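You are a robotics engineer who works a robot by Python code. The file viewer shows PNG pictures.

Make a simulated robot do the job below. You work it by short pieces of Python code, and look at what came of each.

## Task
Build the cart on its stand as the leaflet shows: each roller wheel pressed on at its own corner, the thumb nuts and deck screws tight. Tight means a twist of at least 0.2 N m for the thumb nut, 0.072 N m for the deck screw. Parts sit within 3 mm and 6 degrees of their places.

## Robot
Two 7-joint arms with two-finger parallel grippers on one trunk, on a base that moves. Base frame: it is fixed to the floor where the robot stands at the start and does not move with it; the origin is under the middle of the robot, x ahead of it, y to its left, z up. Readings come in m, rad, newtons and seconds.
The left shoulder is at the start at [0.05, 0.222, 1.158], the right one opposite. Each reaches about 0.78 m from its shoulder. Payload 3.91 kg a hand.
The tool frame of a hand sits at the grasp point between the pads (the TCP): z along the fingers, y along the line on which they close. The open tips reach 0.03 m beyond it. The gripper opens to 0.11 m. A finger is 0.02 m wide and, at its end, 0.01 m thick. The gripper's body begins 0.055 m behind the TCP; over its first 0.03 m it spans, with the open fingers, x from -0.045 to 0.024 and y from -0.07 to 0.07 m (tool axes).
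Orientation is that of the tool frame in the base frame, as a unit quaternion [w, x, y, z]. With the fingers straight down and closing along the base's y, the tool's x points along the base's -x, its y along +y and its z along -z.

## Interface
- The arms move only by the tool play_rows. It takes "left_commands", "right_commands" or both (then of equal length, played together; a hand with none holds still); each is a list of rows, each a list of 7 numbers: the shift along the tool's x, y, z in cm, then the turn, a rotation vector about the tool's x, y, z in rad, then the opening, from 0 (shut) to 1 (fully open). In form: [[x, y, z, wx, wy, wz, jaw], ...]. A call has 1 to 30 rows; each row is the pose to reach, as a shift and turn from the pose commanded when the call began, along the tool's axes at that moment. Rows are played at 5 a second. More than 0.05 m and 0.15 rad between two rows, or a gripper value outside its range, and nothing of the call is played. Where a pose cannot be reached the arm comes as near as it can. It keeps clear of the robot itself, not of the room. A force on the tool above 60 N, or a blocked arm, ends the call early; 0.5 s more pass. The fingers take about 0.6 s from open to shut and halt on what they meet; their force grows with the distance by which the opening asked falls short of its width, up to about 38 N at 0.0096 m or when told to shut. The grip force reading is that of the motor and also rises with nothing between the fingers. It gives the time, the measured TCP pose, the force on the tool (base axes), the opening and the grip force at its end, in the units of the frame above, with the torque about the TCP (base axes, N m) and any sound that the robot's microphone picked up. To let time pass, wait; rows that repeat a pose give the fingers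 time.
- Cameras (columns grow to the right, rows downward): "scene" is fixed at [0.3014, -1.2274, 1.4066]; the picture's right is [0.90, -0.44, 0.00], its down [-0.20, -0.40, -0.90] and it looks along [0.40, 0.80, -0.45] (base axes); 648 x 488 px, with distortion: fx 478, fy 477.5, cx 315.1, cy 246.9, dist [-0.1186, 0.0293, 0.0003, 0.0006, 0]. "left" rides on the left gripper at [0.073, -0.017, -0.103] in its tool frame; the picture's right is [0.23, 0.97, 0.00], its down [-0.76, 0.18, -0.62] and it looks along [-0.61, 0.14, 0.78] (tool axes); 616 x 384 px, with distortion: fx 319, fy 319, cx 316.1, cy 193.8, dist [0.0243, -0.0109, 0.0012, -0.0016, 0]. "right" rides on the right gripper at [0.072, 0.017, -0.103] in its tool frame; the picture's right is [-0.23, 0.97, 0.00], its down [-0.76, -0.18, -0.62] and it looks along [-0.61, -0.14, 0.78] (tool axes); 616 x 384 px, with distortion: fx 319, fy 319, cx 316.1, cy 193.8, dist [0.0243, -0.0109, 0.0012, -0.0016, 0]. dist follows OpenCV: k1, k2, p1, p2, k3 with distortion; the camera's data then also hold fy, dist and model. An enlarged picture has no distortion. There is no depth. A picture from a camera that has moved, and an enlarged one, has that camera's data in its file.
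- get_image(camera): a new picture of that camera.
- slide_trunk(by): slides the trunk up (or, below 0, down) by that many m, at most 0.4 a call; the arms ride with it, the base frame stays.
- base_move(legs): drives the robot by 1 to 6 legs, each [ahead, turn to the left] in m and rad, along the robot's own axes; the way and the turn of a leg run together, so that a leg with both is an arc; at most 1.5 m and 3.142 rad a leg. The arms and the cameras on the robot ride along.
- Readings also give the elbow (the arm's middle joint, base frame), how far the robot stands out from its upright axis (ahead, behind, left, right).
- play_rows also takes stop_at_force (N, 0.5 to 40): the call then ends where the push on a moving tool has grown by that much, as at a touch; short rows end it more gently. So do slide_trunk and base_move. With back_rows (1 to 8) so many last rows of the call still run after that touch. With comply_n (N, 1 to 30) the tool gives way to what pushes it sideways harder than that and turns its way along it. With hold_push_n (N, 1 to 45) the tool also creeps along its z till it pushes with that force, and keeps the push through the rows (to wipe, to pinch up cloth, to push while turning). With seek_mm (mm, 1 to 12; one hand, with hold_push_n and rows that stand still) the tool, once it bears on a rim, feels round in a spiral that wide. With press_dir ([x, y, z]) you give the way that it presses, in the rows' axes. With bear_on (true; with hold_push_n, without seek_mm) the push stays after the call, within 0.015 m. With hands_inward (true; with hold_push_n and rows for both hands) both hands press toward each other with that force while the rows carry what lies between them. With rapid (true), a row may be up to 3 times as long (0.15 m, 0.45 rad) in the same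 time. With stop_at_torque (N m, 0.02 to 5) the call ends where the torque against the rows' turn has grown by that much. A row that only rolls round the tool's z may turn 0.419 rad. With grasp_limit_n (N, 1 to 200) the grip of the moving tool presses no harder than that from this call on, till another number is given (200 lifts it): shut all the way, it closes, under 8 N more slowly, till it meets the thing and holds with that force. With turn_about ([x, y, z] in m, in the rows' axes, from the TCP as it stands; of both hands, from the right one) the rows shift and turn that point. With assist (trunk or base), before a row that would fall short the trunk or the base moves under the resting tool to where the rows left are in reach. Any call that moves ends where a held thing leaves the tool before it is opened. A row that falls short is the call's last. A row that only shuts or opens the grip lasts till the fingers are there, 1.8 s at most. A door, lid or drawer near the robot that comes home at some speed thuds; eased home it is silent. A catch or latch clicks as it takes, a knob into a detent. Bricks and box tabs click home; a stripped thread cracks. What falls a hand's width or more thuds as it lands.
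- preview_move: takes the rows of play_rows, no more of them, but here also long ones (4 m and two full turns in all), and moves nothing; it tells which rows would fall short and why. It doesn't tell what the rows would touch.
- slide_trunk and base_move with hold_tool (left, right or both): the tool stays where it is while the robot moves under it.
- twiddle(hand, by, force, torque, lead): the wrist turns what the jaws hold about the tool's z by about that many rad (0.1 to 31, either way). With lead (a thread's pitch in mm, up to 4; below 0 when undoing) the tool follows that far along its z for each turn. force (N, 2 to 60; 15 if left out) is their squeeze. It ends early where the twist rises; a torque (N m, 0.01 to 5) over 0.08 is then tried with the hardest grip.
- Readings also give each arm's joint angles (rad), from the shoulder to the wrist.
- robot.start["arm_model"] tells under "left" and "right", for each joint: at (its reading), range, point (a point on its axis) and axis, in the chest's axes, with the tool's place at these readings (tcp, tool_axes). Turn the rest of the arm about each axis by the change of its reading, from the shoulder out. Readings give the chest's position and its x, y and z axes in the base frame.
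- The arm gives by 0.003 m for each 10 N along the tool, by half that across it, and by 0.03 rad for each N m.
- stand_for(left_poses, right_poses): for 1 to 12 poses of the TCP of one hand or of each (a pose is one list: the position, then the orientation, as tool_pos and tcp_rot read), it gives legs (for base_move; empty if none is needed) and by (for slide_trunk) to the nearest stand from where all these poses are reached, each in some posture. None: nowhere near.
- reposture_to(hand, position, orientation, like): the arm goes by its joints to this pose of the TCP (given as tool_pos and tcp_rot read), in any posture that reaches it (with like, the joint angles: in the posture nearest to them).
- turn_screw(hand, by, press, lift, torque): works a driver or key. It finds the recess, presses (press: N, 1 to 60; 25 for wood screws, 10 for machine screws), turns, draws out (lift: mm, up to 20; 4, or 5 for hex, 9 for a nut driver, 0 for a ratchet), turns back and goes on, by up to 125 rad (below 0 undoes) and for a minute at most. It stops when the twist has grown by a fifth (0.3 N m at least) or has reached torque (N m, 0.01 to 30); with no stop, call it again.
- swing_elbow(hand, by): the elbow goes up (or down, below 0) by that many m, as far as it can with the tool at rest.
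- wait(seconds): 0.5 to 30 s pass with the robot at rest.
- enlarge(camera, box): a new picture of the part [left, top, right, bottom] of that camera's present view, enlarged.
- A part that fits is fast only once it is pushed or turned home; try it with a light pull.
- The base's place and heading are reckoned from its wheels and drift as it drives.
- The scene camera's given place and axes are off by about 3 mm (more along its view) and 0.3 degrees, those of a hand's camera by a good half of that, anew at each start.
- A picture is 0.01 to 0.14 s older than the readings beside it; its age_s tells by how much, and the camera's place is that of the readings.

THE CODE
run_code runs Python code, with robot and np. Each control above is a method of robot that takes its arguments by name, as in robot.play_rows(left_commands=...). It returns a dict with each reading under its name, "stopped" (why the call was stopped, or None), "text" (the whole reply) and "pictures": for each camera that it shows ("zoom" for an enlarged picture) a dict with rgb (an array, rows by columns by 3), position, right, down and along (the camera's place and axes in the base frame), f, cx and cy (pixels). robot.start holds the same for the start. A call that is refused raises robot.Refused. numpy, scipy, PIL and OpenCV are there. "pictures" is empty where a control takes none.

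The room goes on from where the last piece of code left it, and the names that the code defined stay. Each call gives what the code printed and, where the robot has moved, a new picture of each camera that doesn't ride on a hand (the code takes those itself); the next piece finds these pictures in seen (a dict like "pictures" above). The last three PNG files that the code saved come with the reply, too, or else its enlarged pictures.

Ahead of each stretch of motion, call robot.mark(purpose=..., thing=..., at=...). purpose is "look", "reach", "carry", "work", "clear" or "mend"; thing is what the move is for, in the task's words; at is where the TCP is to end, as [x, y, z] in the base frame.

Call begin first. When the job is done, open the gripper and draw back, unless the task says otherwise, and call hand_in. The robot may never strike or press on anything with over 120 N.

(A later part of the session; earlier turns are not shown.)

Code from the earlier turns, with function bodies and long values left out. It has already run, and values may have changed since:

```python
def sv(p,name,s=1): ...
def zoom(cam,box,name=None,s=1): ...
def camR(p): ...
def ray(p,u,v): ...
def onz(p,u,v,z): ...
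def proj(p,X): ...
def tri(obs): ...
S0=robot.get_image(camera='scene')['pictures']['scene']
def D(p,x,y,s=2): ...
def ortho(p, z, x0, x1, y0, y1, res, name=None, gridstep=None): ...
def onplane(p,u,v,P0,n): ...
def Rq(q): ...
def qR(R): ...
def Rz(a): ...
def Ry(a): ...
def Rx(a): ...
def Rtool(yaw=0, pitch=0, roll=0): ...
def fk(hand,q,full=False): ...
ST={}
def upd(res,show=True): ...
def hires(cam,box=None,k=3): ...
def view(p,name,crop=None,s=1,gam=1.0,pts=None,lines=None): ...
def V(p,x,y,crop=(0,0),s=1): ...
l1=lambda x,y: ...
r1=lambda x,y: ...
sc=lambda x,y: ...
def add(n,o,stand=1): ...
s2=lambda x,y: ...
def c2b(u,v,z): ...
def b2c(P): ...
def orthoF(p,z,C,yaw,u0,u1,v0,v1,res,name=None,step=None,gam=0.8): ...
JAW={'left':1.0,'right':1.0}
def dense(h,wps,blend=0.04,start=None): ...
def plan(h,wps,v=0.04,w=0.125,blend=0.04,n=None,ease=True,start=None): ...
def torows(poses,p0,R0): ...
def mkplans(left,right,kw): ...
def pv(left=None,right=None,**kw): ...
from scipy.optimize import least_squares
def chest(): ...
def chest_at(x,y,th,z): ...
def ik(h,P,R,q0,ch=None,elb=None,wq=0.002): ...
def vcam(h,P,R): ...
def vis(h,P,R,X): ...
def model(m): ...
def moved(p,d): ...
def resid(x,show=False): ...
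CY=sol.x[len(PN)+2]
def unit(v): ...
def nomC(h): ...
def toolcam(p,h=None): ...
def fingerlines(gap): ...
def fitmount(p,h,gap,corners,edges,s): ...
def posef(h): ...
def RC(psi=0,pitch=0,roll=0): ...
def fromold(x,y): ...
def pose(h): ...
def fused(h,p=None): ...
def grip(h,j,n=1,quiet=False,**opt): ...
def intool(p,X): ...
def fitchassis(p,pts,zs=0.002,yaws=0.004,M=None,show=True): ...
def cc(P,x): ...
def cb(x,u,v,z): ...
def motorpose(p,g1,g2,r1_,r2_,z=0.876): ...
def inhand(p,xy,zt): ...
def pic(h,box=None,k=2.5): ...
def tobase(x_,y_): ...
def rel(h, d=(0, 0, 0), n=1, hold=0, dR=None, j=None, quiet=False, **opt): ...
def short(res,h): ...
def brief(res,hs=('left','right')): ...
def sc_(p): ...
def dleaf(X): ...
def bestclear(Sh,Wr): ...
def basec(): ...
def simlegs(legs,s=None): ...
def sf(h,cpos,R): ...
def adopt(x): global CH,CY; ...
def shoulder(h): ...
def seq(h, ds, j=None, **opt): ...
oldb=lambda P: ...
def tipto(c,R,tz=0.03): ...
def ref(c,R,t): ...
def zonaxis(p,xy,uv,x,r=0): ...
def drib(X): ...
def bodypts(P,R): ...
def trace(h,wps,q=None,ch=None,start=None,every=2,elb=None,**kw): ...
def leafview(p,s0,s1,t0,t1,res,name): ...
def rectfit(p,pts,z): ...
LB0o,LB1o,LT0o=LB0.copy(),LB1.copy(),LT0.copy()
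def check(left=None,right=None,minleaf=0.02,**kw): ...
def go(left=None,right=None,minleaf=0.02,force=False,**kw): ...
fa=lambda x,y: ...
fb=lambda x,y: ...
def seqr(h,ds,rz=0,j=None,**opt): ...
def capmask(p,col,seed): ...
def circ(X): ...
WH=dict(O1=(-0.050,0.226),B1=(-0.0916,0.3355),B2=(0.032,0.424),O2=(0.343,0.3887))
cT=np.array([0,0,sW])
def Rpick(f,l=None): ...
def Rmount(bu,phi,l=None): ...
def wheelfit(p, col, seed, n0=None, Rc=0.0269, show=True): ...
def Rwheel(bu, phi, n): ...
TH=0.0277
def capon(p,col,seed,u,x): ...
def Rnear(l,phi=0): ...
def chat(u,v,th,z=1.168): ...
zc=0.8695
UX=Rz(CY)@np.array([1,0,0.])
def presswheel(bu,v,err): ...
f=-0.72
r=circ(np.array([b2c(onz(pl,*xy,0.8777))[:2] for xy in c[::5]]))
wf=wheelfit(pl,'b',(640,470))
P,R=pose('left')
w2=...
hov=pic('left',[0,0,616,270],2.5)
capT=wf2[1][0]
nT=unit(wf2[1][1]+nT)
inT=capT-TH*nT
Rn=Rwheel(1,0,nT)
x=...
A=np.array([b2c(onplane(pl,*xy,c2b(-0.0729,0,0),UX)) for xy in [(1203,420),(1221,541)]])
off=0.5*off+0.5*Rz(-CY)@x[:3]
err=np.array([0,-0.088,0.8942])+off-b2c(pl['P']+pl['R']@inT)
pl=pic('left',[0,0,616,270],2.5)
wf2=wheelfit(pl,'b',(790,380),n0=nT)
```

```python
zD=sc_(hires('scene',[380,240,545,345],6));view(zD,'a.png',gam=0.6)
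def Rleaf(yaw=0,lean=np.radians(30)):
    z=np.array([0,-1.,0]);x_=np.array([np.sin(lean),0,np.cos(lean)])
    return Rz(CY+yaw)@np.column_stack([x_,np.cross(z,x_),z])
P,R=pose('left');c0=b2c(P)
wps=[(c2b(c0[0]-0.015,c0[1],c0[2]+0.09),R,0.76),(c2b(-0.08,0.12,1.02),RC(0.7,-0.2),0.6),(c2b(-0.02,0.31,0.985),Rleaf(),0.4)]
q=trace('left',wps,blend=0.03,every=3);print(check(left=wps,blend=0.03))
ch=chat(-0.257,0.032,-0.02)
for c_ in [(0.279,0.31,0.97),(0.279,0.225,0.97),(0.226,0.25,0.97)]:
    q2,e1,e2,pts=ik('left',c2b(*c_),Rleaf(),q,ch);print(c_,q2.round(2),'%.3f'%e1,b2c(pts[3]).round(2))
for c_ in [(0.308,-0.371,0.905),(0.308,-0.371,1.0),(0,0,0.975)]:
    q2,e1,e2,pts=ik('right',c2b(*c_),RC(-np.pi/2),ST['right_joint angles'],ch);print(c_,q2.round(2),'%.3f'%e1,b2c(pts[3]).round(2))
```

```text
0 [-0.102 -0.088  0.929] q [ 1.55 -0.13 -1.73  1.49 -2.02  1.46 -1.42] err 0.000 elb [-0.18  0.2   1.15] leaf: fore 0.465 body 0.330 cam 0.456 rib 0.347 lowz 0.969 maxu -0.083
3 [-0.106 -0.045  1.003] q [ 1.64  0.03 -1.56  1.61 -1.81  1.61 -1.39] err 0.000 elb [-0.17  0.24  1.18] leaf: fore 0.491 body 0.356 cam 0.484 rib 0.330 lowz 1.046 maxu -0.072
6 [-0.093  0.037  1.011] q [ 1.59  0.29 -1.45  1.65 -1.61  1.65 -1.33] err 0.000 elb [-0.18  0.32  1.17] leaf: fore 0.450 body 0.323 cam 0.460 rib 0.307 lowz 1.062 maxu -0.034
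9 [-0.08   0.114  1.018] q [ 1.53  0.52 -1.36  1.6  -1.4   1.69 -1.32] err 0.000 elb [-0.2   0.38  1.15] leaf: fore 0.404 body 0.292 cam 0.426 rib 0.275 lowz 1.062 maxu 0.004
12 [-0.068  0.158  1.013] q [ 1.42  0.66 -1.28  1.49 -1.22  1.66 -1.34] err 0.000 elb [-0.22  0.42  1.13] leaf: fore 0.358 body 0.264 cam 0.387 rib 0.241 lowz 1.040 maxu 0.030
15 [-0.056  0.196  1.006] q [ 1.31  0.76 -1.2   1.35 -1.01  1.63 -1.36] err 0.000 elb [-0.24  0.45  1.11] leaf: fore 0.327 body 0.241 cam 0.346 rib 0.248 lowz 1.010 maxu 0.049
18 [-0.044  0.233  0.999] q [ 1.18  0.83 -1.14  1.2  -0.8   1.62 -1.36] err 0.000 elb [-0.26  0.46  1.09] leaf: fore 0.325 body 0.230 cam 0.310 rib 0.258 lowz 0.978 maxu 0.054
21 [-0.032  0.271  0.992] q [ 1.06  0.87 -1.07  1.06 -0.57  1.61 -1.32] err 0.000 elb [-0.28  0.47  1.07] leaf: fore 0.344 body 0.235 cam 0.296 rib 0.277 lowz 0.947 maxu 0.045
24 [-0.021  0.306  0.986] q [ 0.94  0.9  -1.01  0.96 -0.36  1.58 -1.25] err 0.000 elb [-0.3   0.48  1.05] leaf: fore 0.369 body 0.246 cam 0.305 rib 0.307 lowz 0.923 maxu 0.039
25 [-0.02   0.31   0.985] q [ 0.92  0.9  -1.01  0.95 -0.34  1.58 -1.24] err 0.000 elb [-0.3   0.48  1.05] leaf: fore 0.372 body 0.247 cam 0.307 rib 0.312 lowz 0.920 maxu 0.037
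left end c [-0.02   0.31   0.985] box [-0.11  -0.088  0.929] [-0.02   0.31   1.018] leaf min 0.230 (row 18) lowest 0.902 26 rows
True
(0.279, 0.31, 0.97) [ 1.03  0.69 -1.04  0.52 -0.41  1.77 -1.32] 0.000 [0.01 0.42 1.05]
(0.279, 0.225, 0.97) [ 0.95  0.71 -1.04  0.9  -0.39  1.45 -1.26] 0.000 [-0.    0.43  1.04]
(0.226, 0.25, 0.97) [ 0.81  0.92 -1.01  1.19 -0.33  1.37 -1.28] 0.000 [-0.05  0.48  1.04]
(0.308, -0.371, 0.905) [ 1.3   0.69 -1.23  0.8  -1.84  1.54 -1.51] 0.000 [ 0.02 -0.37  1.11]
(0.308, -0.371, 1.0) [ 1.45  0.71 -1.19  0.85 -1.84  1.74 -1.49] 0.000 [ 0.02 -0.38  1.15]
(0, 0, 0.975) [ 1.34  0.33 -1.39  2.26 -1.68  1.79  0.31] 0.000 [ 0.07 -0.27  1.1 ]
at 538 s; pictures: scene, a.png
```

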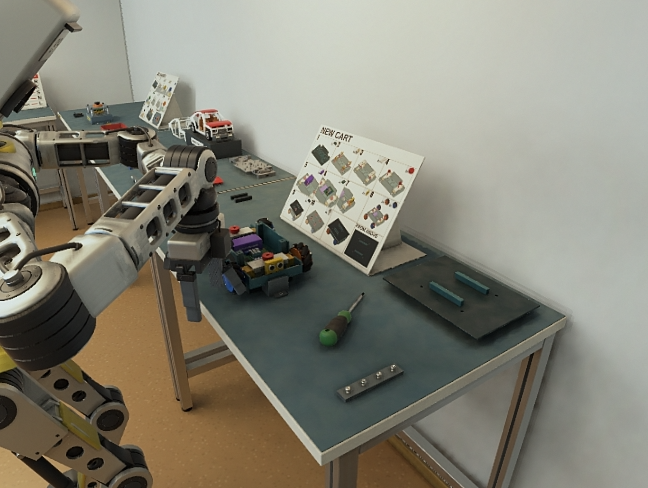

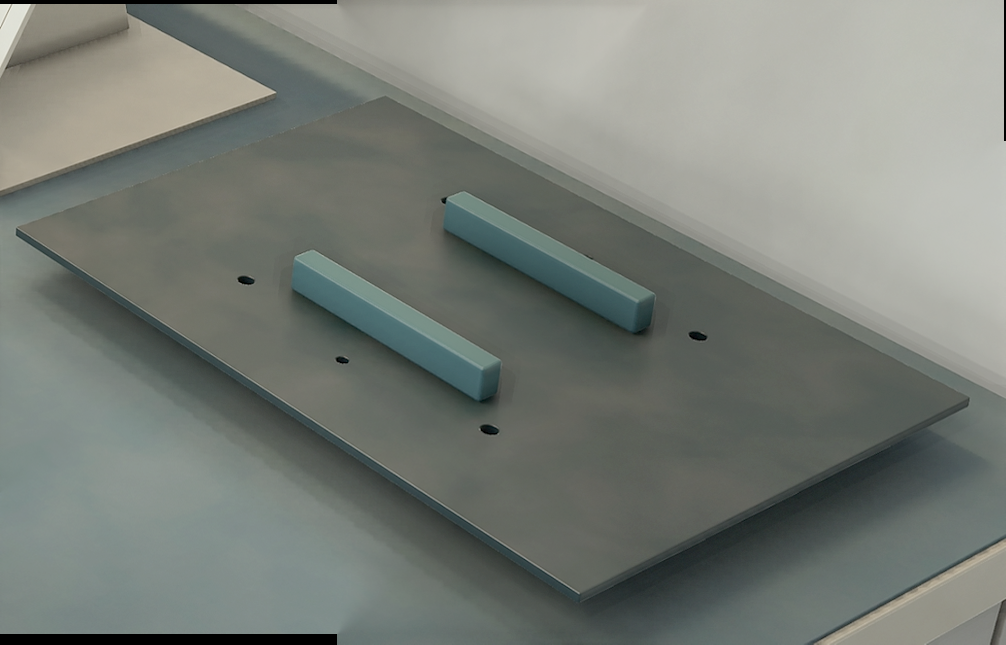

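```python
zt=0.872
Hh=np.array([b2c(onz(zD,*xy,zt)) for xy in [(246,280),(489,429),(698,336),(342,360)]]);print(Hh.round(4))
print('corners',np.array([b2c(onz(zD,*xy,zt)) for xy in [(16,228),(385,96),(969,399),(580,595)]]).round(4))
print('rail feet',np.array([b2c(onz(zD,*xy,zt)) for xy in [(292,289),(482,402),(498,393),(444,228),(637,334),(653,325)]]).round(4))
for z in (0.884,0.886): print('rail tops',np.array([b2c(onz(zD,*xy,z)) for xy in [(293,257),(484,368),(502,360),(445,197),(638,301),(656,293)]]).round(4))
robot.mark(purpose='clear',thing='blue roller wheel',at=list(wps[0][0]))
grip('left',0.76)
P,R=pose('left');c0=b2c(P)
robot.mark(purpose='mend',thing='leaflet',at=list(c2b(0.279,0.225,0.97)))
wps=[(c2b(c0[0]-0.015,c0[1],c0[2]+0.095),R,0.76),(c2b(-0.08,0.12,1.02),RC(0.7,-0.2),0.6),(c2b(-0.01,0.31,0.985),Rleaf(),0.4)]
go(left=wps,blend=0.025,w=0.135)
res=robot.base_move(legs=[[0.27,0]]);upd(res,False);brief(res,['left','right']);print(basec())
pl=pic('left',[0,0,616,270],2.5);view(pl,'a.png',gam=0.9)
pr=pic('right',[0,0,616,270],2.5);view(pr,'b.png',gam=0.9)
```

```text
[[ 0.2518 -0.3138  0.872 ]
 [ 0.2506 -0.4298  0.872 ]
 [ 0.3588 -0.431   0.872 ]
 [ 0.241  -0.3719  0.872 ]]
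corners [[ 0.206  -0.2374  0.872 ]
 [ 0.4063 -0.2385  0.872 ]
 [ 0.4026 -0.5086  0.872 ]
 [ 0.2032 -0.5072  0.872 ]]
rail feet [[ 0.2613 -0.3278  0.872 ]
 [ 0.2614 -0.4173  0.872 ]
 [ 0.2704 -0.4165  0.872 ]
 [ 0.3423 -0.3278  0.872 ]
 [ 0.3417 -0.4181  0.872 ]
 [ 0.3514 -0.4173  0.872 ]]
rail tops [[ 0.2626 -0.3253  0.884 ]
 [ 0.2629 -0.4148  0.884 ]
 [ 0.272  -0.4148  0.884 ]
 [ 0.3435 -0.3252  0.884 ]
 [ 0.3428 -0.4153  0.884 ]
 [ 0.3527 -0.4153  0.884 ]]
rail tops [[ 0.26   -0.3276  0.886 ]
 [ 0.2603 -0.4168  0.886 ]
 [ 0.2693 -0.4168  0.886 ]
 [ 0.3406 -0.3275  0.886 ]
 [ 0.3399 -0.4173  0.886 ]
 [ 0.3497 -0.4173  0.886 ]]
t 539.0 stops so far: 2
   left c [-0.0979 -0.0889  0.9082] z [ 0.4168  0.0058 -0.909 ] F(uvz) [ 0.4 -0.   0.1] T [0.021 0.008 0.02 ] gap 0.084 0.1 [('left_mean force', [0.35, -0.26, 0.34]), ('right_mean force', [-0.47, -0.19, -0.06])]
      q [1.51, -0.138, -1.766, 1.457, -2.044, 1.424, -1.428] elb [-0.1798  0.1953  1.1348]
left end c [-0.01   0.31   0.985] box [-0.111 -0.089  0.93 ] [-0.01   0.31   1.019] leaf min 0.225 (row 17) lowest 0.903 24 rows
t 544.4 stops so far: 2
   left c [-0.0126  0.3094  0.9831] z [ 0.0022 -1.      0.0006] F(uvz) [0.2 0.3 0.3] T [-0.012 -0.019 -0.02 ] gap 0.044 0.2 []
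      q [0.934, 0.862, -0.984, 0.895, -0.365, 1.6, -1.239] elb [-0.2944  0.4734  1.045 ]
t 550.8 stops so far: 3 | stopped in leg 1: the robot was blocked (the scanner: something stands in the base's way); the commanded pose is now the measured one
   left c [0.2425 0.3037 0.9833] z [ 0.0021 -1.     -0.0014] F(uvz) [-0.2  0.6  0.1] T [-0.012 -0.019  0.   ] gap 0.044 0.0 []
      q [0.934, 0.862, -0.986, 0.895, -0.365, 1.6, -1.239] elb [-0.041   0.4659  1.0463]
t  
   right c [ 0.0337 -0.3124  1.0302] z [ 0.0003  0.0008 -1.    ] F(uvz) [-0.7  0.2  0.7] T [ 0.03  -0.003  0.01 ] gap 0.0882 0.1 []
      q [1.335, 1.491, -1.086, 2.234, -1.429, 1.777, -1.682] elb [-0.1896 -0.487   1.1593]
[-0.269   0.0339 -0.0247]
left fused [0.8209 0.0726 0.9835] c [0.2417 0.3039 0.9835] sd [1.2378 0.4368 0.5774] (680, 1539, 3)
right fused [ 0.6835 -0.5628  1.0302] c [ 0.0337 -0.312   1.0302] sd [0.365  0.5823 0.3429] (680, 1539, 3)
at 551 s; pictures: scene, a.png, b.png
```

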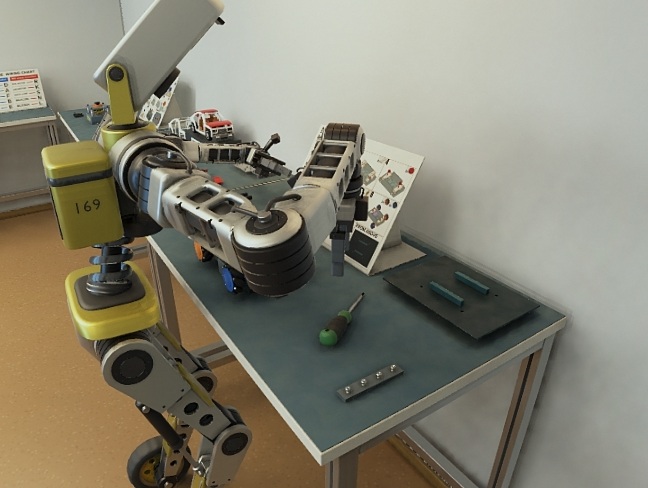

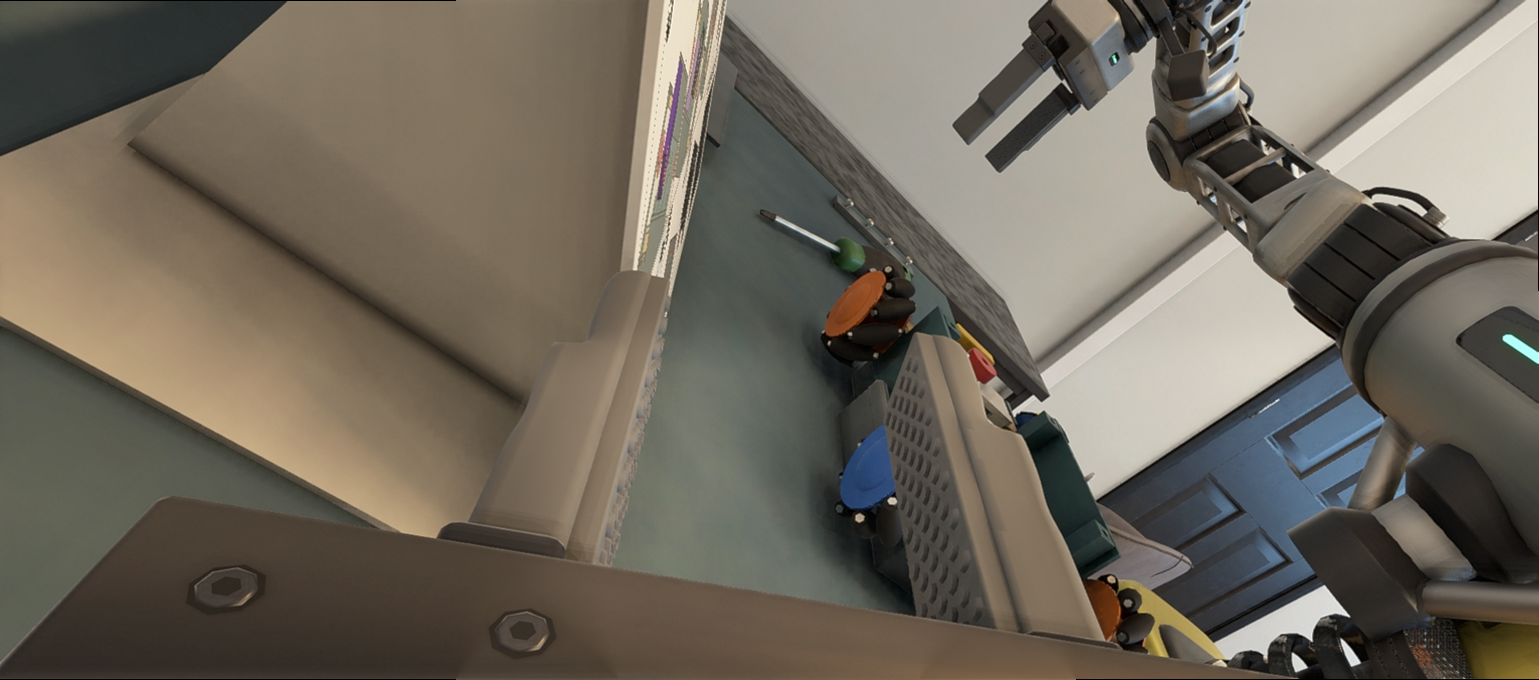

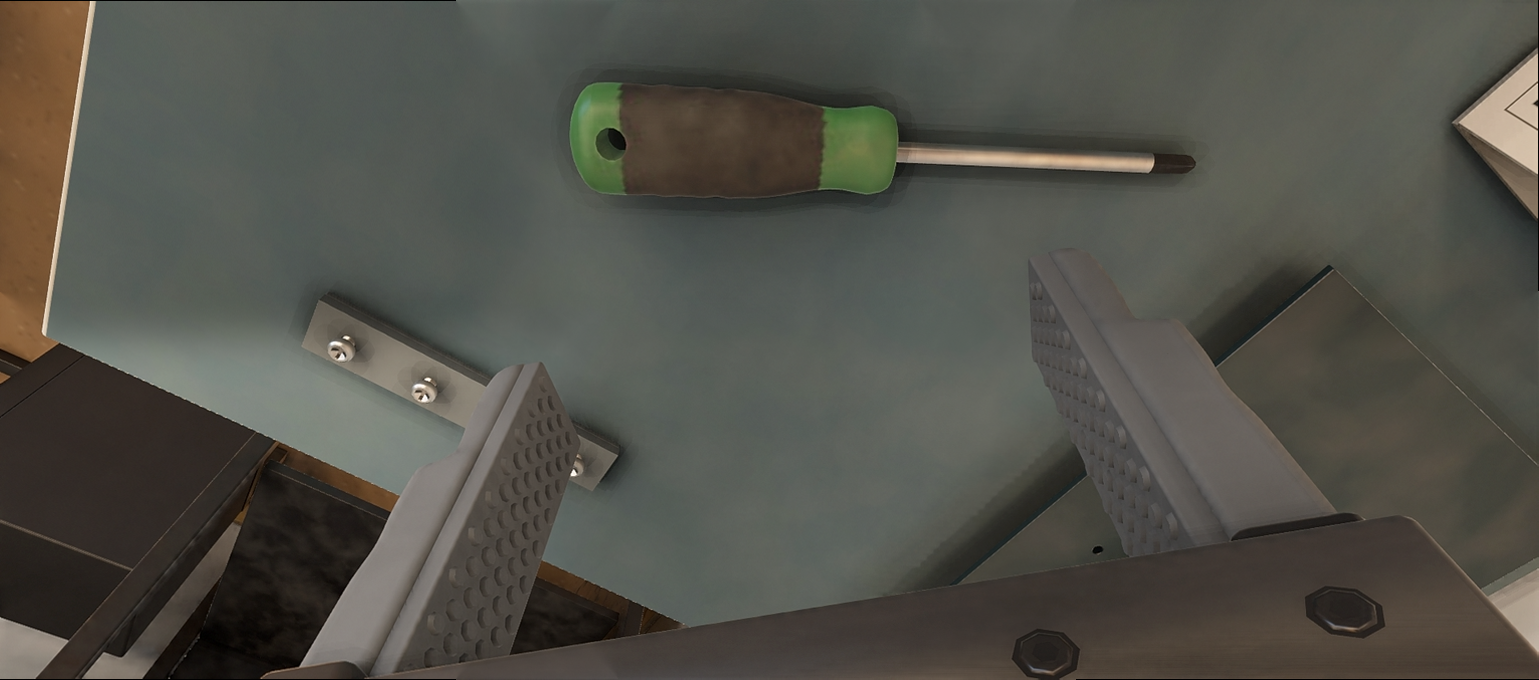

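```python
SDPIC=pr
print('leaf corner R',b2c(onz(pr,1453,123,0.853)),'deck corner',b2c(onz(pr,1335,269,0.872)),'table corner',b2c(onz(pr,46,333,0.85)))
print('sd',[b2c(onz(pr,*xy,z)).round(4) for xy,z in [((570,137),0.865),((898,152),0.865),((1195,163),0.865)]])
print('base plate edge',[b2c(onz(pl,*xy,0.853)).round(4) for xy in [(0,316),(400,529)]],'back edge',[b2c(onz(pl,*xy,0.853)).round(4) for xy in [(0,155),(205,73)]])
VY=Rz(CY)@np.array([0,1,0.])
for v in (0.238,0.242):
    E=np.array([b2c(onplane(pl,*xy,c2b(0,v,0),VY)) for xy in [(648,0),(621,271),(673,0),(637,270)]]);print(v,E.round(4),'lean',np.arctan2(E[2,0]-E[3,0],E[2,2]-E[3,2]))
print('right edge',[b2c(onplane(pl,*xy,c2b(0,-0.185,0),VY)).round(4) for xy in [(726,0),(672,277)]])
```

```text
leaf corner R [ 0.2099 -0.1823  0.853 ] deck corner [ 0.209  -0.2346  0.872 ] table corner [-0.1595 -0.5389  0.85  ]
sd [array([-0.0237, -0.349 ,  0.865 ]), array([ 0.064 , -0.2925,  0.865 ]), array([ 0.1446, -0.2397,  0.865 ])]
base plate edge [array([0.3669, 0.2389, 0.853 ]), array([0.2693, 0.2372, 0.853 ])] back edge [array([0.3989, 0.1912, 0.853 ]), array([0.3994, 0.0965, 0.853 ])]
0.238 [[0.2957 0.238  1.0047]
 [0.2688 0.238  0.9589]
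 [0.2924 0.238  1.0078]
 [0.2664 0.238  0.9615]] lean 0.5123308650746452
0.242 [[0.2957 0.242  1.0055]
 [0.2694 0.242  0.9607]
 [0.2924 0.242  1.0085]
 [0.267  0.242  0.9633]] lean 0.5123308650746459
right edge [array([ 0.2691, -0.185 ,  0.9552]), array([ 0.1793, -0.185 ,  0.7844])]
at 551 s; pictures: none, as the robot has not moved
```

```python
Rl=Rleaf(0.014)
go(left=[(c2b(0.272,0.287,0.971),Rl,0.45),(c2b(0.2733,0.228,0.970),Rl,0.40)],v=0.02,blend=0.005,minleaf=-1)
pl=pic('left',[120,0,520,250],3.4);view(pl,'a.png',gam=0.9)
```

```text
left end c [0.2733 0.228  0.97  ] box [0.249 0.228 0.97 ] [0.273 0.3   0.98 ] leaf min 0.004 (row 6) lowest 0.905 7 rows
t 552.6 stops so far: 3
   left c [0.2743 0.2283 0.9702] z [ 0.0119 -0.9999  0.0011] F(uvz) [-0.2  0.4 -0.5] T [-0.012 -0.019 -0.02 ] gap 0.0445 0.2 []
      q [0.96, 0.7, -0.998, 0.873, -0.422, 1.459, -1.232] elb [-0.0105  0.4271  1.0278]
left fused [0.8608 0.001  0.9701] c [0.2733 0.2282 0.9701] sd [1.3834 0.3692 0.2522] (854, 1363, 3)
at 553 s; pictures: scene, a.png
```

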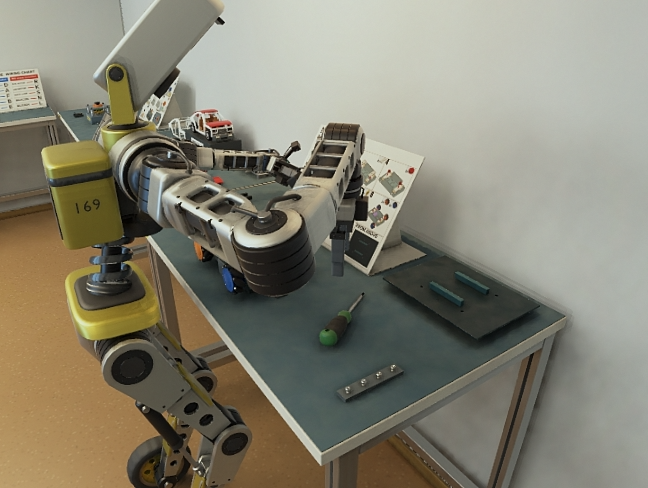

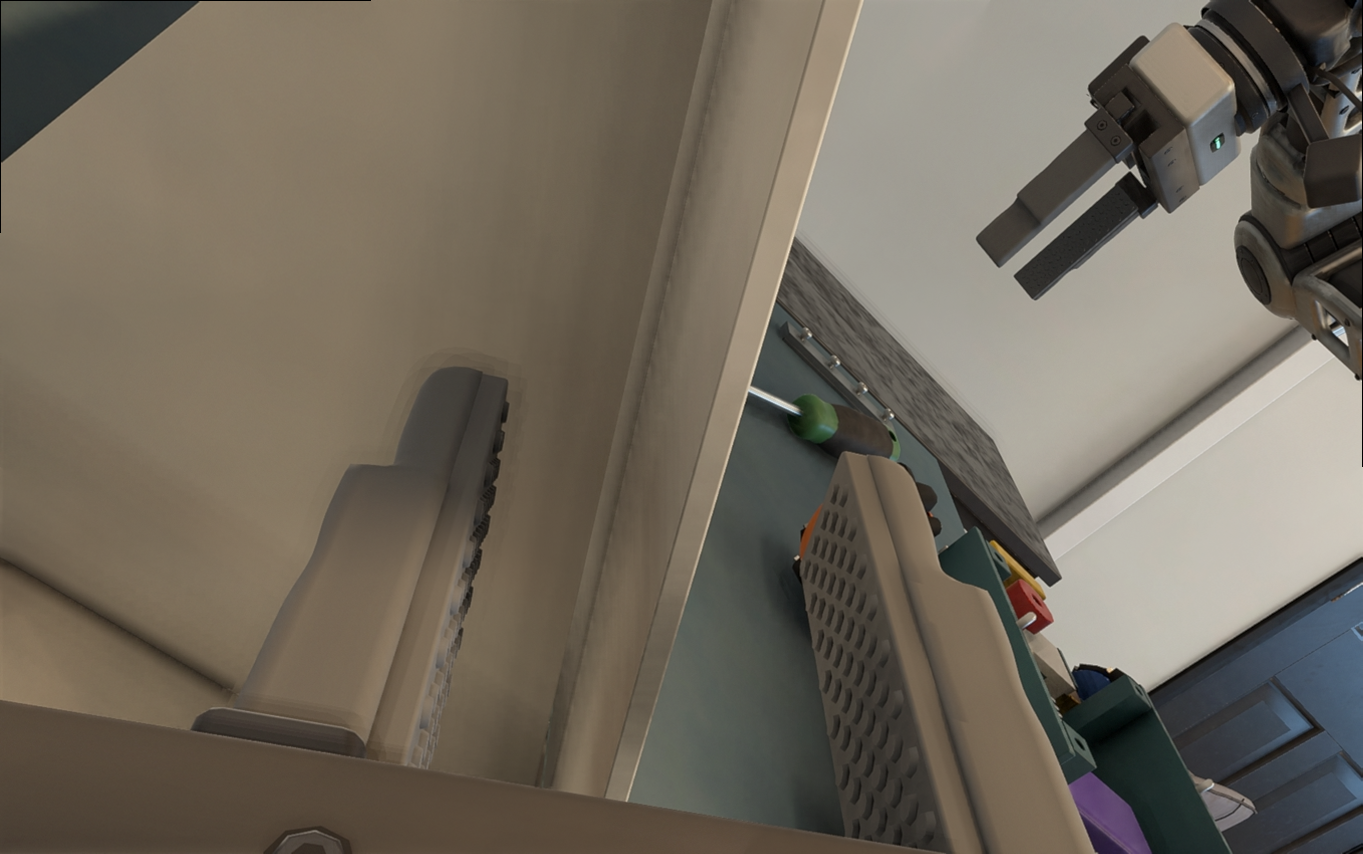

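```python
print([inhand(pl,xy,-0.010).round(4) for xy in [(824,0),(607,797),(863,0),(628,800)]])
res=robot.play_rows(left_commands=[[0,0,0,0,0,0,0.15],[0,0,0,0,0,0,0.08],[0,0,0,0,0,0,0.0],[0,0,0,0,0,0,0.0]]);upd(res,False);JAW['left']=0;short(res,'left')
P,R=pose('left');c0=b2c(P)
res=go(left=[(c2b(c0[0]-0.050,c0[1]+0.021,c0[2]),Rz(-0.062)@R,0)],v=0.008,w=0.02,minleaf=-1,stop_at_force=12)
zs_=sc_(hires('scene',[280,100,450,300],5));view(zs_,'a.png')
view(S0,'b.png',crop=(280,100,450,300),s=5)
```

```text
[array([ 0.0631, -0.0026, -0.01  ]), array([-0.0225, -0.0021, -0.01  ]), array([ 0.0638,  0.0002, -0.01  ]), array([-0.0225,  0.0005, -0.01  ])]
t 553.7 stops so far: 3
   left c [0.2741 0.2278 0.9696] z [ 0.012  -0.9999  0.0013] F(uvz) [-0.3  0.1  0.1] T [0.016 0.049 0.03 ] gap 0.0025 37.6 [('left_mean force', [-0.07, -0.06, 0.05]), ('right_mean force', [-0.18, -0.01, -0.24])]
left end c [0.2241 0.2488 0.9696] box [0.224 0.229 0.97 ] [0.271 0.249 0.97 ] leaf min 0.006 (row 0) lowest 0.905 9 rows
t 556.5 stops so far: 3
   left c [0.2232 0.2491 0.97  ] z [-0.0432 -0.9991  0.0014] F(uvz) [ 0.  -0.6 -0.3] T [-0.138 -0.065  0.2  ] gap 0.0025 38.1 []
      q [0.845, 0.864, -0.967, 1.11, -0.384, 1.452, -1.234] elb [-0.0502  0.465   1.0316]
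at 556 s; pictures: scene, a.png, b.png
```

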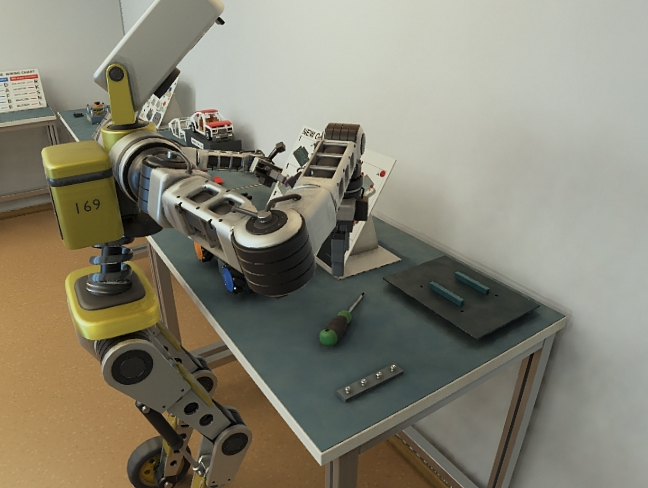

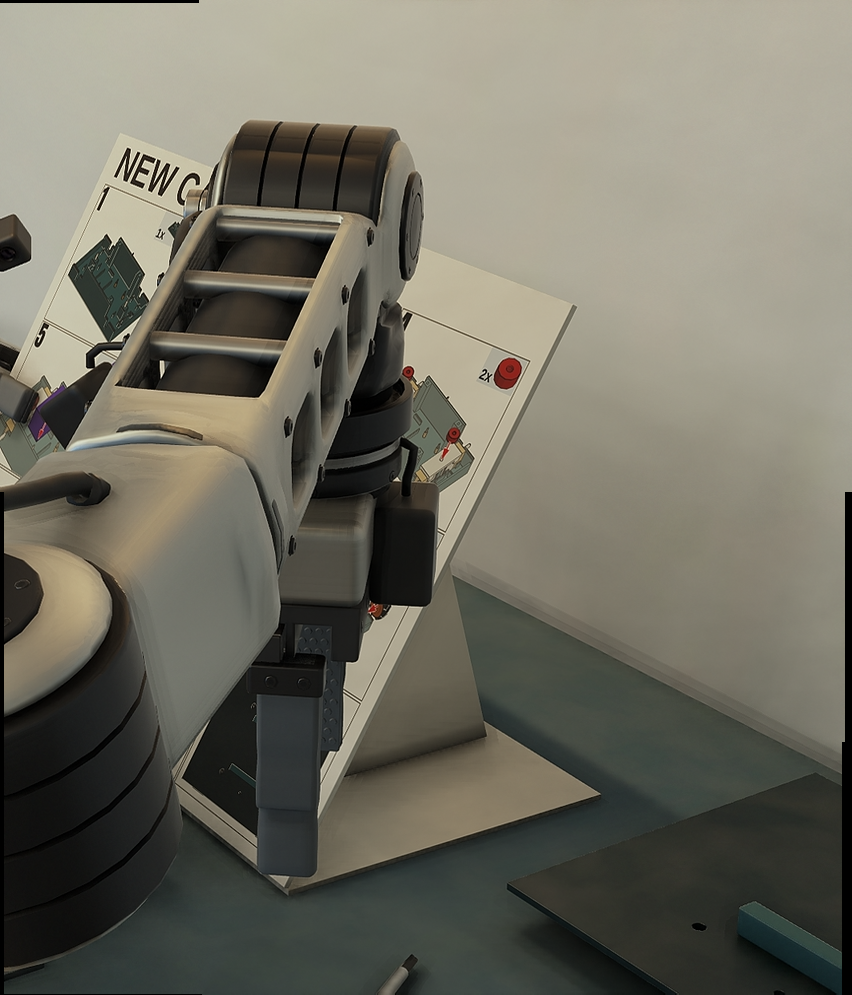

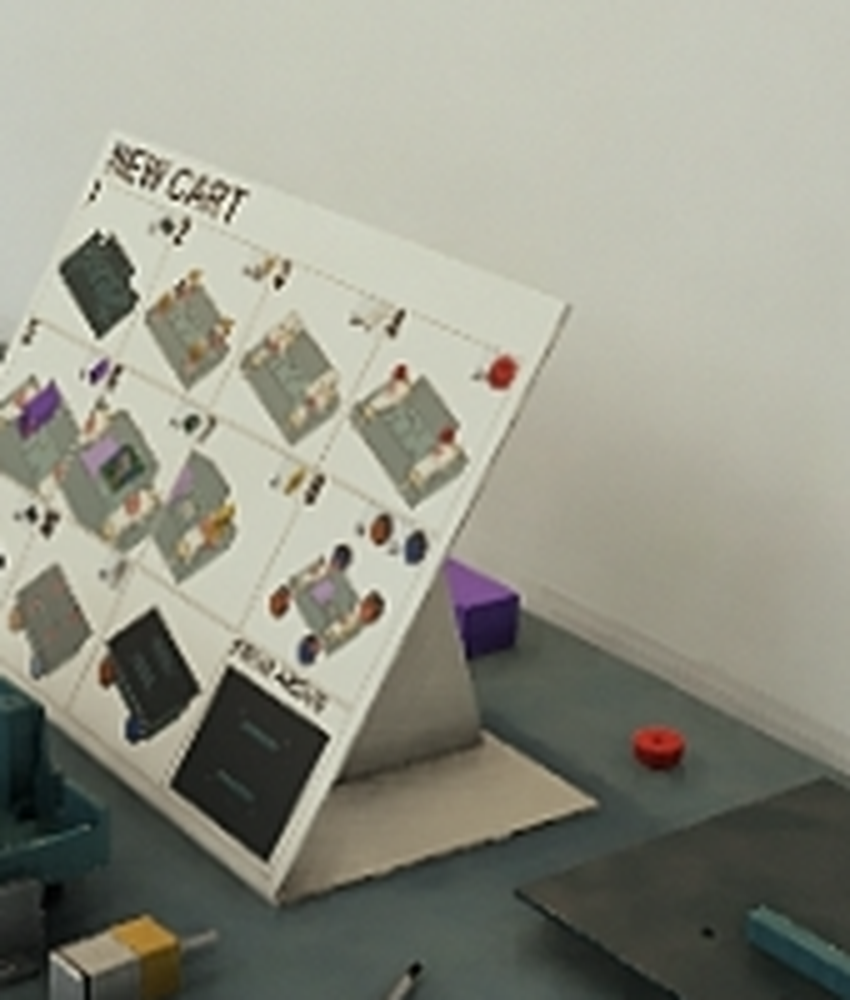

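```python
for n,xy in dict(frontR=(288,894),backR=(601,795)).items(): print('now',n,b2c(onz(zs_,*xy,0.851)).round(4))
LB0,LB1,LT0=LB0o.copy(),LB1o.copy(),LT0o.copy()
P,R=pose('left');c0=b2c(P)
wl=[(P-R[:,2]*0.075,R,0.35),(c2b(0.12,0.33,1.0),Rpick(-1.6,1.35),0.4),(c2b(0.03,0.30,1.03),Rpick(-1.57,1.1),0.45)]
DK=np.array([0.307,-0.371])
wr=[(c2b(0.17,-0.36,1.01),RC(-1.25),1.0),(c2b(*DK,0.945),RC(-np.pi/2),1.0)]
trace('left',wl,blend=0.02);trace('right',wr,blend=0.03)
print(check(left=wl,right=wr,blend=0.02,minleaf=-1))
```

```text
now frontR [ 0.1377 -0.1612  0.851 ]
now backR [ 0.3292 -0.1685  0.851 ]
0 [0.224 0.271 0.97 ] q [ 0.86  0.87 -0.96  1.04 -0.38  1.52 -1.24] err 0.000 elb [-0.05  0.47  1.03] leaf: fore 0.201 body 0.066 cam 0.124 rib 0.153 lowz 0.905 maxu 0.286
2 [0.205 0.325 0.976] q [ 0.85  0.97 -0.94  1.01 -0.39  1.64 -1.35] err 0.000 elb [-0.07  0.49  1.05] leaf: fore 0.256 body 0.122 cam 0.174 rib 0.209 lowz 0.916 maxu 0.268
4 [0.159 0.328 0.989] q [ 0.73  1.18 -0.88  1.33 -0.39  1.51 -1.54] err 0.000 elb [-0.11  0.52  1.07] leaf: fore 0.267 body 0.122 cam 0.187 rib 0.217 lowz 0.943 maxu 0.220
6 [0.104 0.325 1.005] q [ 0.59  1.45 -0.84  1.66 -0.35  1.34 -1.75] err 0.000 elb [-0.17  0.55  1.12] leaf: fore 0.288 body 0.143 cam 0.222 rib 0.229 lowz 0.976 maxu 0.159
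8 [0.042 0.304 1.026] q [ 0.55  1.76 -0.85  2.02 -0.31  1.13 -1.76] err 0.000 elb [-0.22  0.55  1.2 ] leaf: fore 0.315 body 0.175 cam 0.258 rib 0.245 lowz 1.008 maxu 0.095
9 [0.03 0.3  1.03] q [ 0.55  1.83 -0.86  2.09 -0.31  1.1  -1.75] err 0.000 elb [-0.23  0.55  1.22] leaf: fore 0.322 body 0.184 cam 0.268 rib 0.251 lowz 1.015 maxu 0.082
0 [ 0.05  -0.318  1.028] q [ 1.33  1.45 -1.09  2.17 -1.46  1.78 -1.65] err 0.000 elb [-0.18 -0.48  1.15] leaf: fore 0.304 body 0.200 cam 0.273 rib 0.264 lowz 1.083 maxu 0.119
2 [ 0.11  -0.339  1.019] q [ 1.33  1.31 -1.12  1.92 -1.56  1.8  -1.55] err 0.000 elb [-0.14 -0.48  1.14] leaf: fore 0.269 body 0.169 cam 0.213 rib 0.241 lowz 1.074 maxu 0.177
4 [ 0.172 -0.358  1.007] q [ 1.34  1.15 -1.14  1.62 -1.65  1.79 -1.47] err 0.000 elb [-0.09 -0.46  1.13] leaf: fore 0.243 body 0.160 cam 0.160 rib 0.242 lowz 1.062 maxu 0.235
6 [ 0.238 -0.365  0.978] q [ 1.35  0.94 -1.18  1.27 -1.76  1.73 -1.46] err 0.000 elb [-0.04 -0.42  1.12] leaf: fore 0.214 body 0.168 cam 0.122 rib 0.253 lowz 1.033 maxu 0.296
8 [ 0.295 -0.37   0.95 ] q [ 1.39  0.71 -1.21  0.84 -1.83  1.65 -1.52] err 0.000 elb [ 0.01 -0.37  1.12] leaf: fore 0.207 body 0.183 cam 0.131 rib 0.266 lowz 1.005 maxu 0.349
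9 [ 0.307 -0.371  0.945] q [ 1.4   0.64 -1.22  0.72 -1.85  1.63 -1.55] err 0.000 elb [ 0.02 -0.36  1.12] leaf: fore 0.206 body 0.182 cam 0.138 rib 0.266 lowz 1.000 maxu 0.359
left end c [0.03 0.3  1.03] box [0.03  0.271 0.97 ] [0.225 0.329 1.03 ] leaf min 0.003 (row 0) lowest 0.905 10 rows
right end c [ 0.307 -0.371  0.945] box [ 0.05  -0.371  0.945] [ 0.307 -0.318  1.028] leaf min 0.122 (row 7) lowest 0.915 10 rows
True
at 556 s; pictures: scene
```

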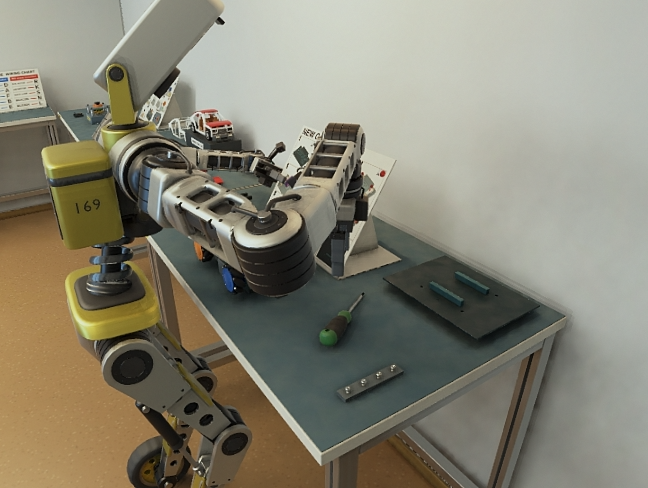

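```python
robot.mark(purpose='clear',thing='leaflet',at=list(c2b(0.05,0.31,1.03)))
grip('left',0.33)
P,R=pose('left')
wl=[(P-R[:,2]*0.08,R,0.33),(c2b(0.13,0.335,1.0),Rpick(-1.6,1.45),0.4),(c2b(0.05,0.31,1.03),Rpick(-1.6,1.3),0.45)]
robot.mark(purpose='reach',thing='deck',at=list(c2b(*DK,0.904)))
go(left=wl,right=wr,blend=0.02,minleaf=-1,v=0.033)
pr=pic('right',[0,0,616,270],2.5);view(pr,'a.png',gam=0.6)
pl=pic('left',[0,0,616,270],2.5);view(pl,'b.png',gam=0.8)
```

```text
t 557.0 stops so far: 3
   left c [0.2234 0.2495 0.9698] z [-0.0498 -0.9988  0.0014] F(uvz) [-0.4  0.  -0.3] T [0.001 0.01  0.01 ] gap 0.0365 0.0 [('left_mean force', [0.09, -0.2, 0.16]), ('right_mean force', [-0.05, -0.24, -0.17])]
      q [0.85, 0.859, -0.969, 1.098, -0.387, 1.464, -1.234] elb [-0.0487  0.468   1.0312]
left end c [0.05 0.31 1.03] box [0.05  0.266 0.97 ] [0.226 0.334 1.03 ] leaf min 0.003 (row 0) lowest 0.905 11 rows
right end c [ 0.307 -0.371  0.945] box [ 0.05  -0.371  0.945] [ 0.307 -0.318  1.028] leaf min 0.120 (row 7) lowest 0.915 11 rows
t 559.8 stops so far: 3
   left c [0.0499 0.31   1.0302] z [-0.0242 -0.9643 -0.2636] F(uvz) [ 0.1 -0.2  0.3] T [-0.009  0.011 -0.01 ] gap 0.0501 0.1 []
      q [0.506, 1.696, -0.864, 1.92, -0.18, 1.232, -1.874] elb [-0.2088  0.5525  1.1868]
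t  
   right c [ 0.3081 -0.3709  0.9436] z [-0.006   0.0009 -1.    ] F(uvz) [-0.5 -0.1  0. ] T [ 0.039 -0.014 -0.02 ] gap 0.1087 0.1 []
      q [1.398, 0.632, -1.206, 0.7, -1.861, 1.635, -1.56] elb [ 0.0221 -0.3565  1.1234]
right fused [ 0.9625 -0.5904  0.9439] c [ 0.3078 -0.3708  0.9439] sd [0.5169 0.6217 0.424 ] (680, 1539, 3)
left fused [0.6292 0.0576 1.0302] c [0.0495 0.3105 1.0302] sd [0.7428 0.7552 0.3783] (680, 1539, 3)
at 560 s; pictures: scene, a.png, b.png
```

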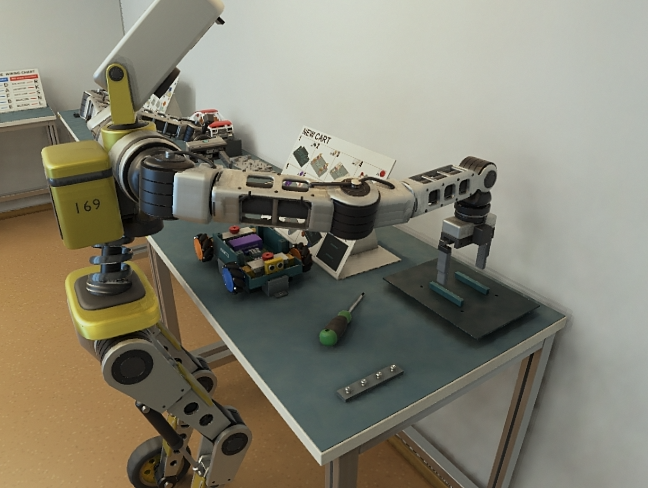

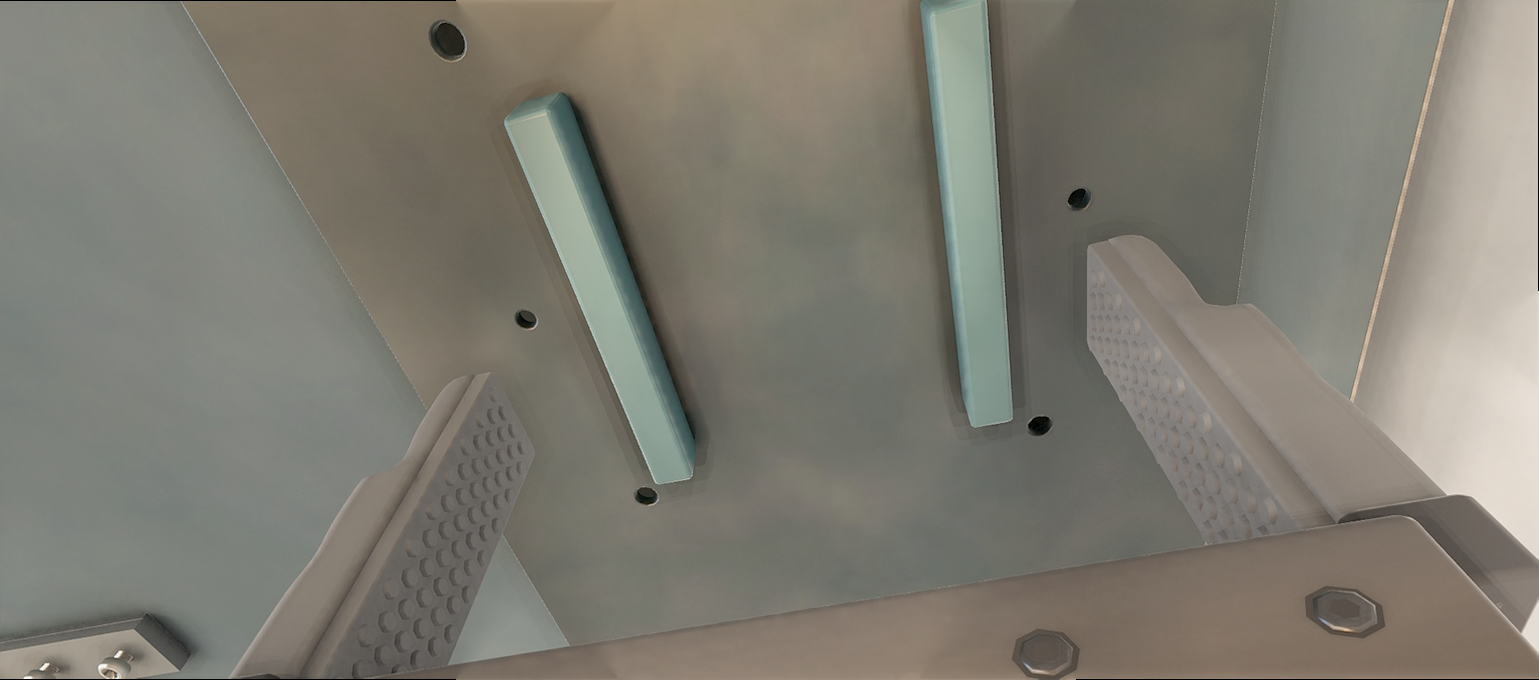

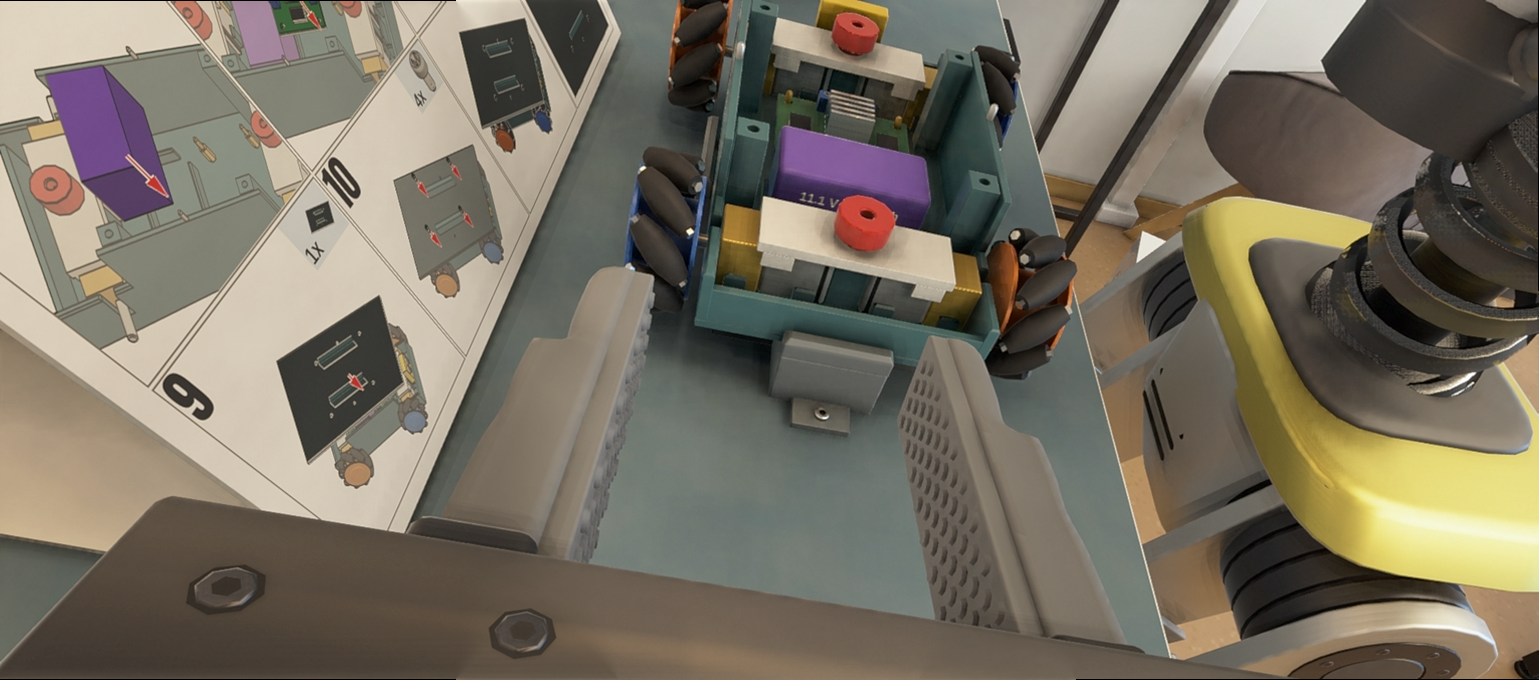

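```python
x=fitchassis(pl,{'postFL':(753,128),'postNL':(985,182),'postNR':(960,57),'postFR':(765,8),'screwL':(821,413),(0,0.088,0.9265):(870,214),(0,-0.088,0.9265):(858,24),'pinN':(993,106),'pinF':(740,45)},yaws=0.01,zs=0.001)
adopt(x);CHPIC=pl
DH=dict(NL=(-0.0538,0.058),NR=(-0.0538,-0.058),FL=(0.0538,0.058),FR=(0.0538,-0.058),pN=(-0.0637,0),pF=(0.0637,0))
def fitdeck(p,pts,c0,tool=False,show=True):
    # deck top plane, level; returns (u,v,z,yaw) in the chassis frame
    def r(q): return np.concatenate([proj(p,c2b(*(Rz(q[3])@[*DH[n],0]+q[:3])))[0]-xy for n,xy in pts.items()])
    so=least_squares(r,np.array([*c0,0.]),x_scale=1e-3)
    if show: print('deck',so.x.round(4),'res',so.fun.round(1))
    return so.x
dk=fitdeck(pr,dict(NL=(448,40),pN=(526,319),NR=(646,496),FR=(1040,425),pF=(1079,198)),(0.307,-0.371,0.872))
print('rail tops',[b2c(onz(pr,*xy,dk[2]+0.0135)).round(4) for xy in [(504,121),(654,485),(1012,421),(986,2)]])
zl=pic('left',[260,0,440,160],6);view(zl,'a.png',gam=0.75)
```

```text
chassis offset (u,v,z) mm [-1.0187  0.3266 -0.3584] yaw 0.0050 res [-0.4  0.4 -1.  -0.1 -0.3 -0.   0.1 -0.7  2.5  0.4 -3.1  0.4 -0.   0.4  1.4  0.3  1.2 -1.2 -0.4  0.5]
CH [ 0.6139 -0.2563  0.    ] 0.11774279069768595 base [-0.2678  0.0349 -0.0297]
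deck [ 0.3075 -0.3712  0.8734 -0.0025] res [-0.6 -0.7  0.7 -0.2  1.   0.3  0.1  0.6 -0.9  0.2]
rail tops [array([ 0.2631, -0.3268,  0.8869]), array([ 0.262 , -0.4159,  0.8869]), array([ 0.3518, -0.4164,  0.8869]), array([ 0.3524, -0.3279,  0.8869])]
left fused [0.6292 0.0576 1.0302] c [0.0521 0.3099 1.0302] sd [0.7428 0.7552 0.3783] (960, 1082, 3)
at 560 s; pictures: a.png
```

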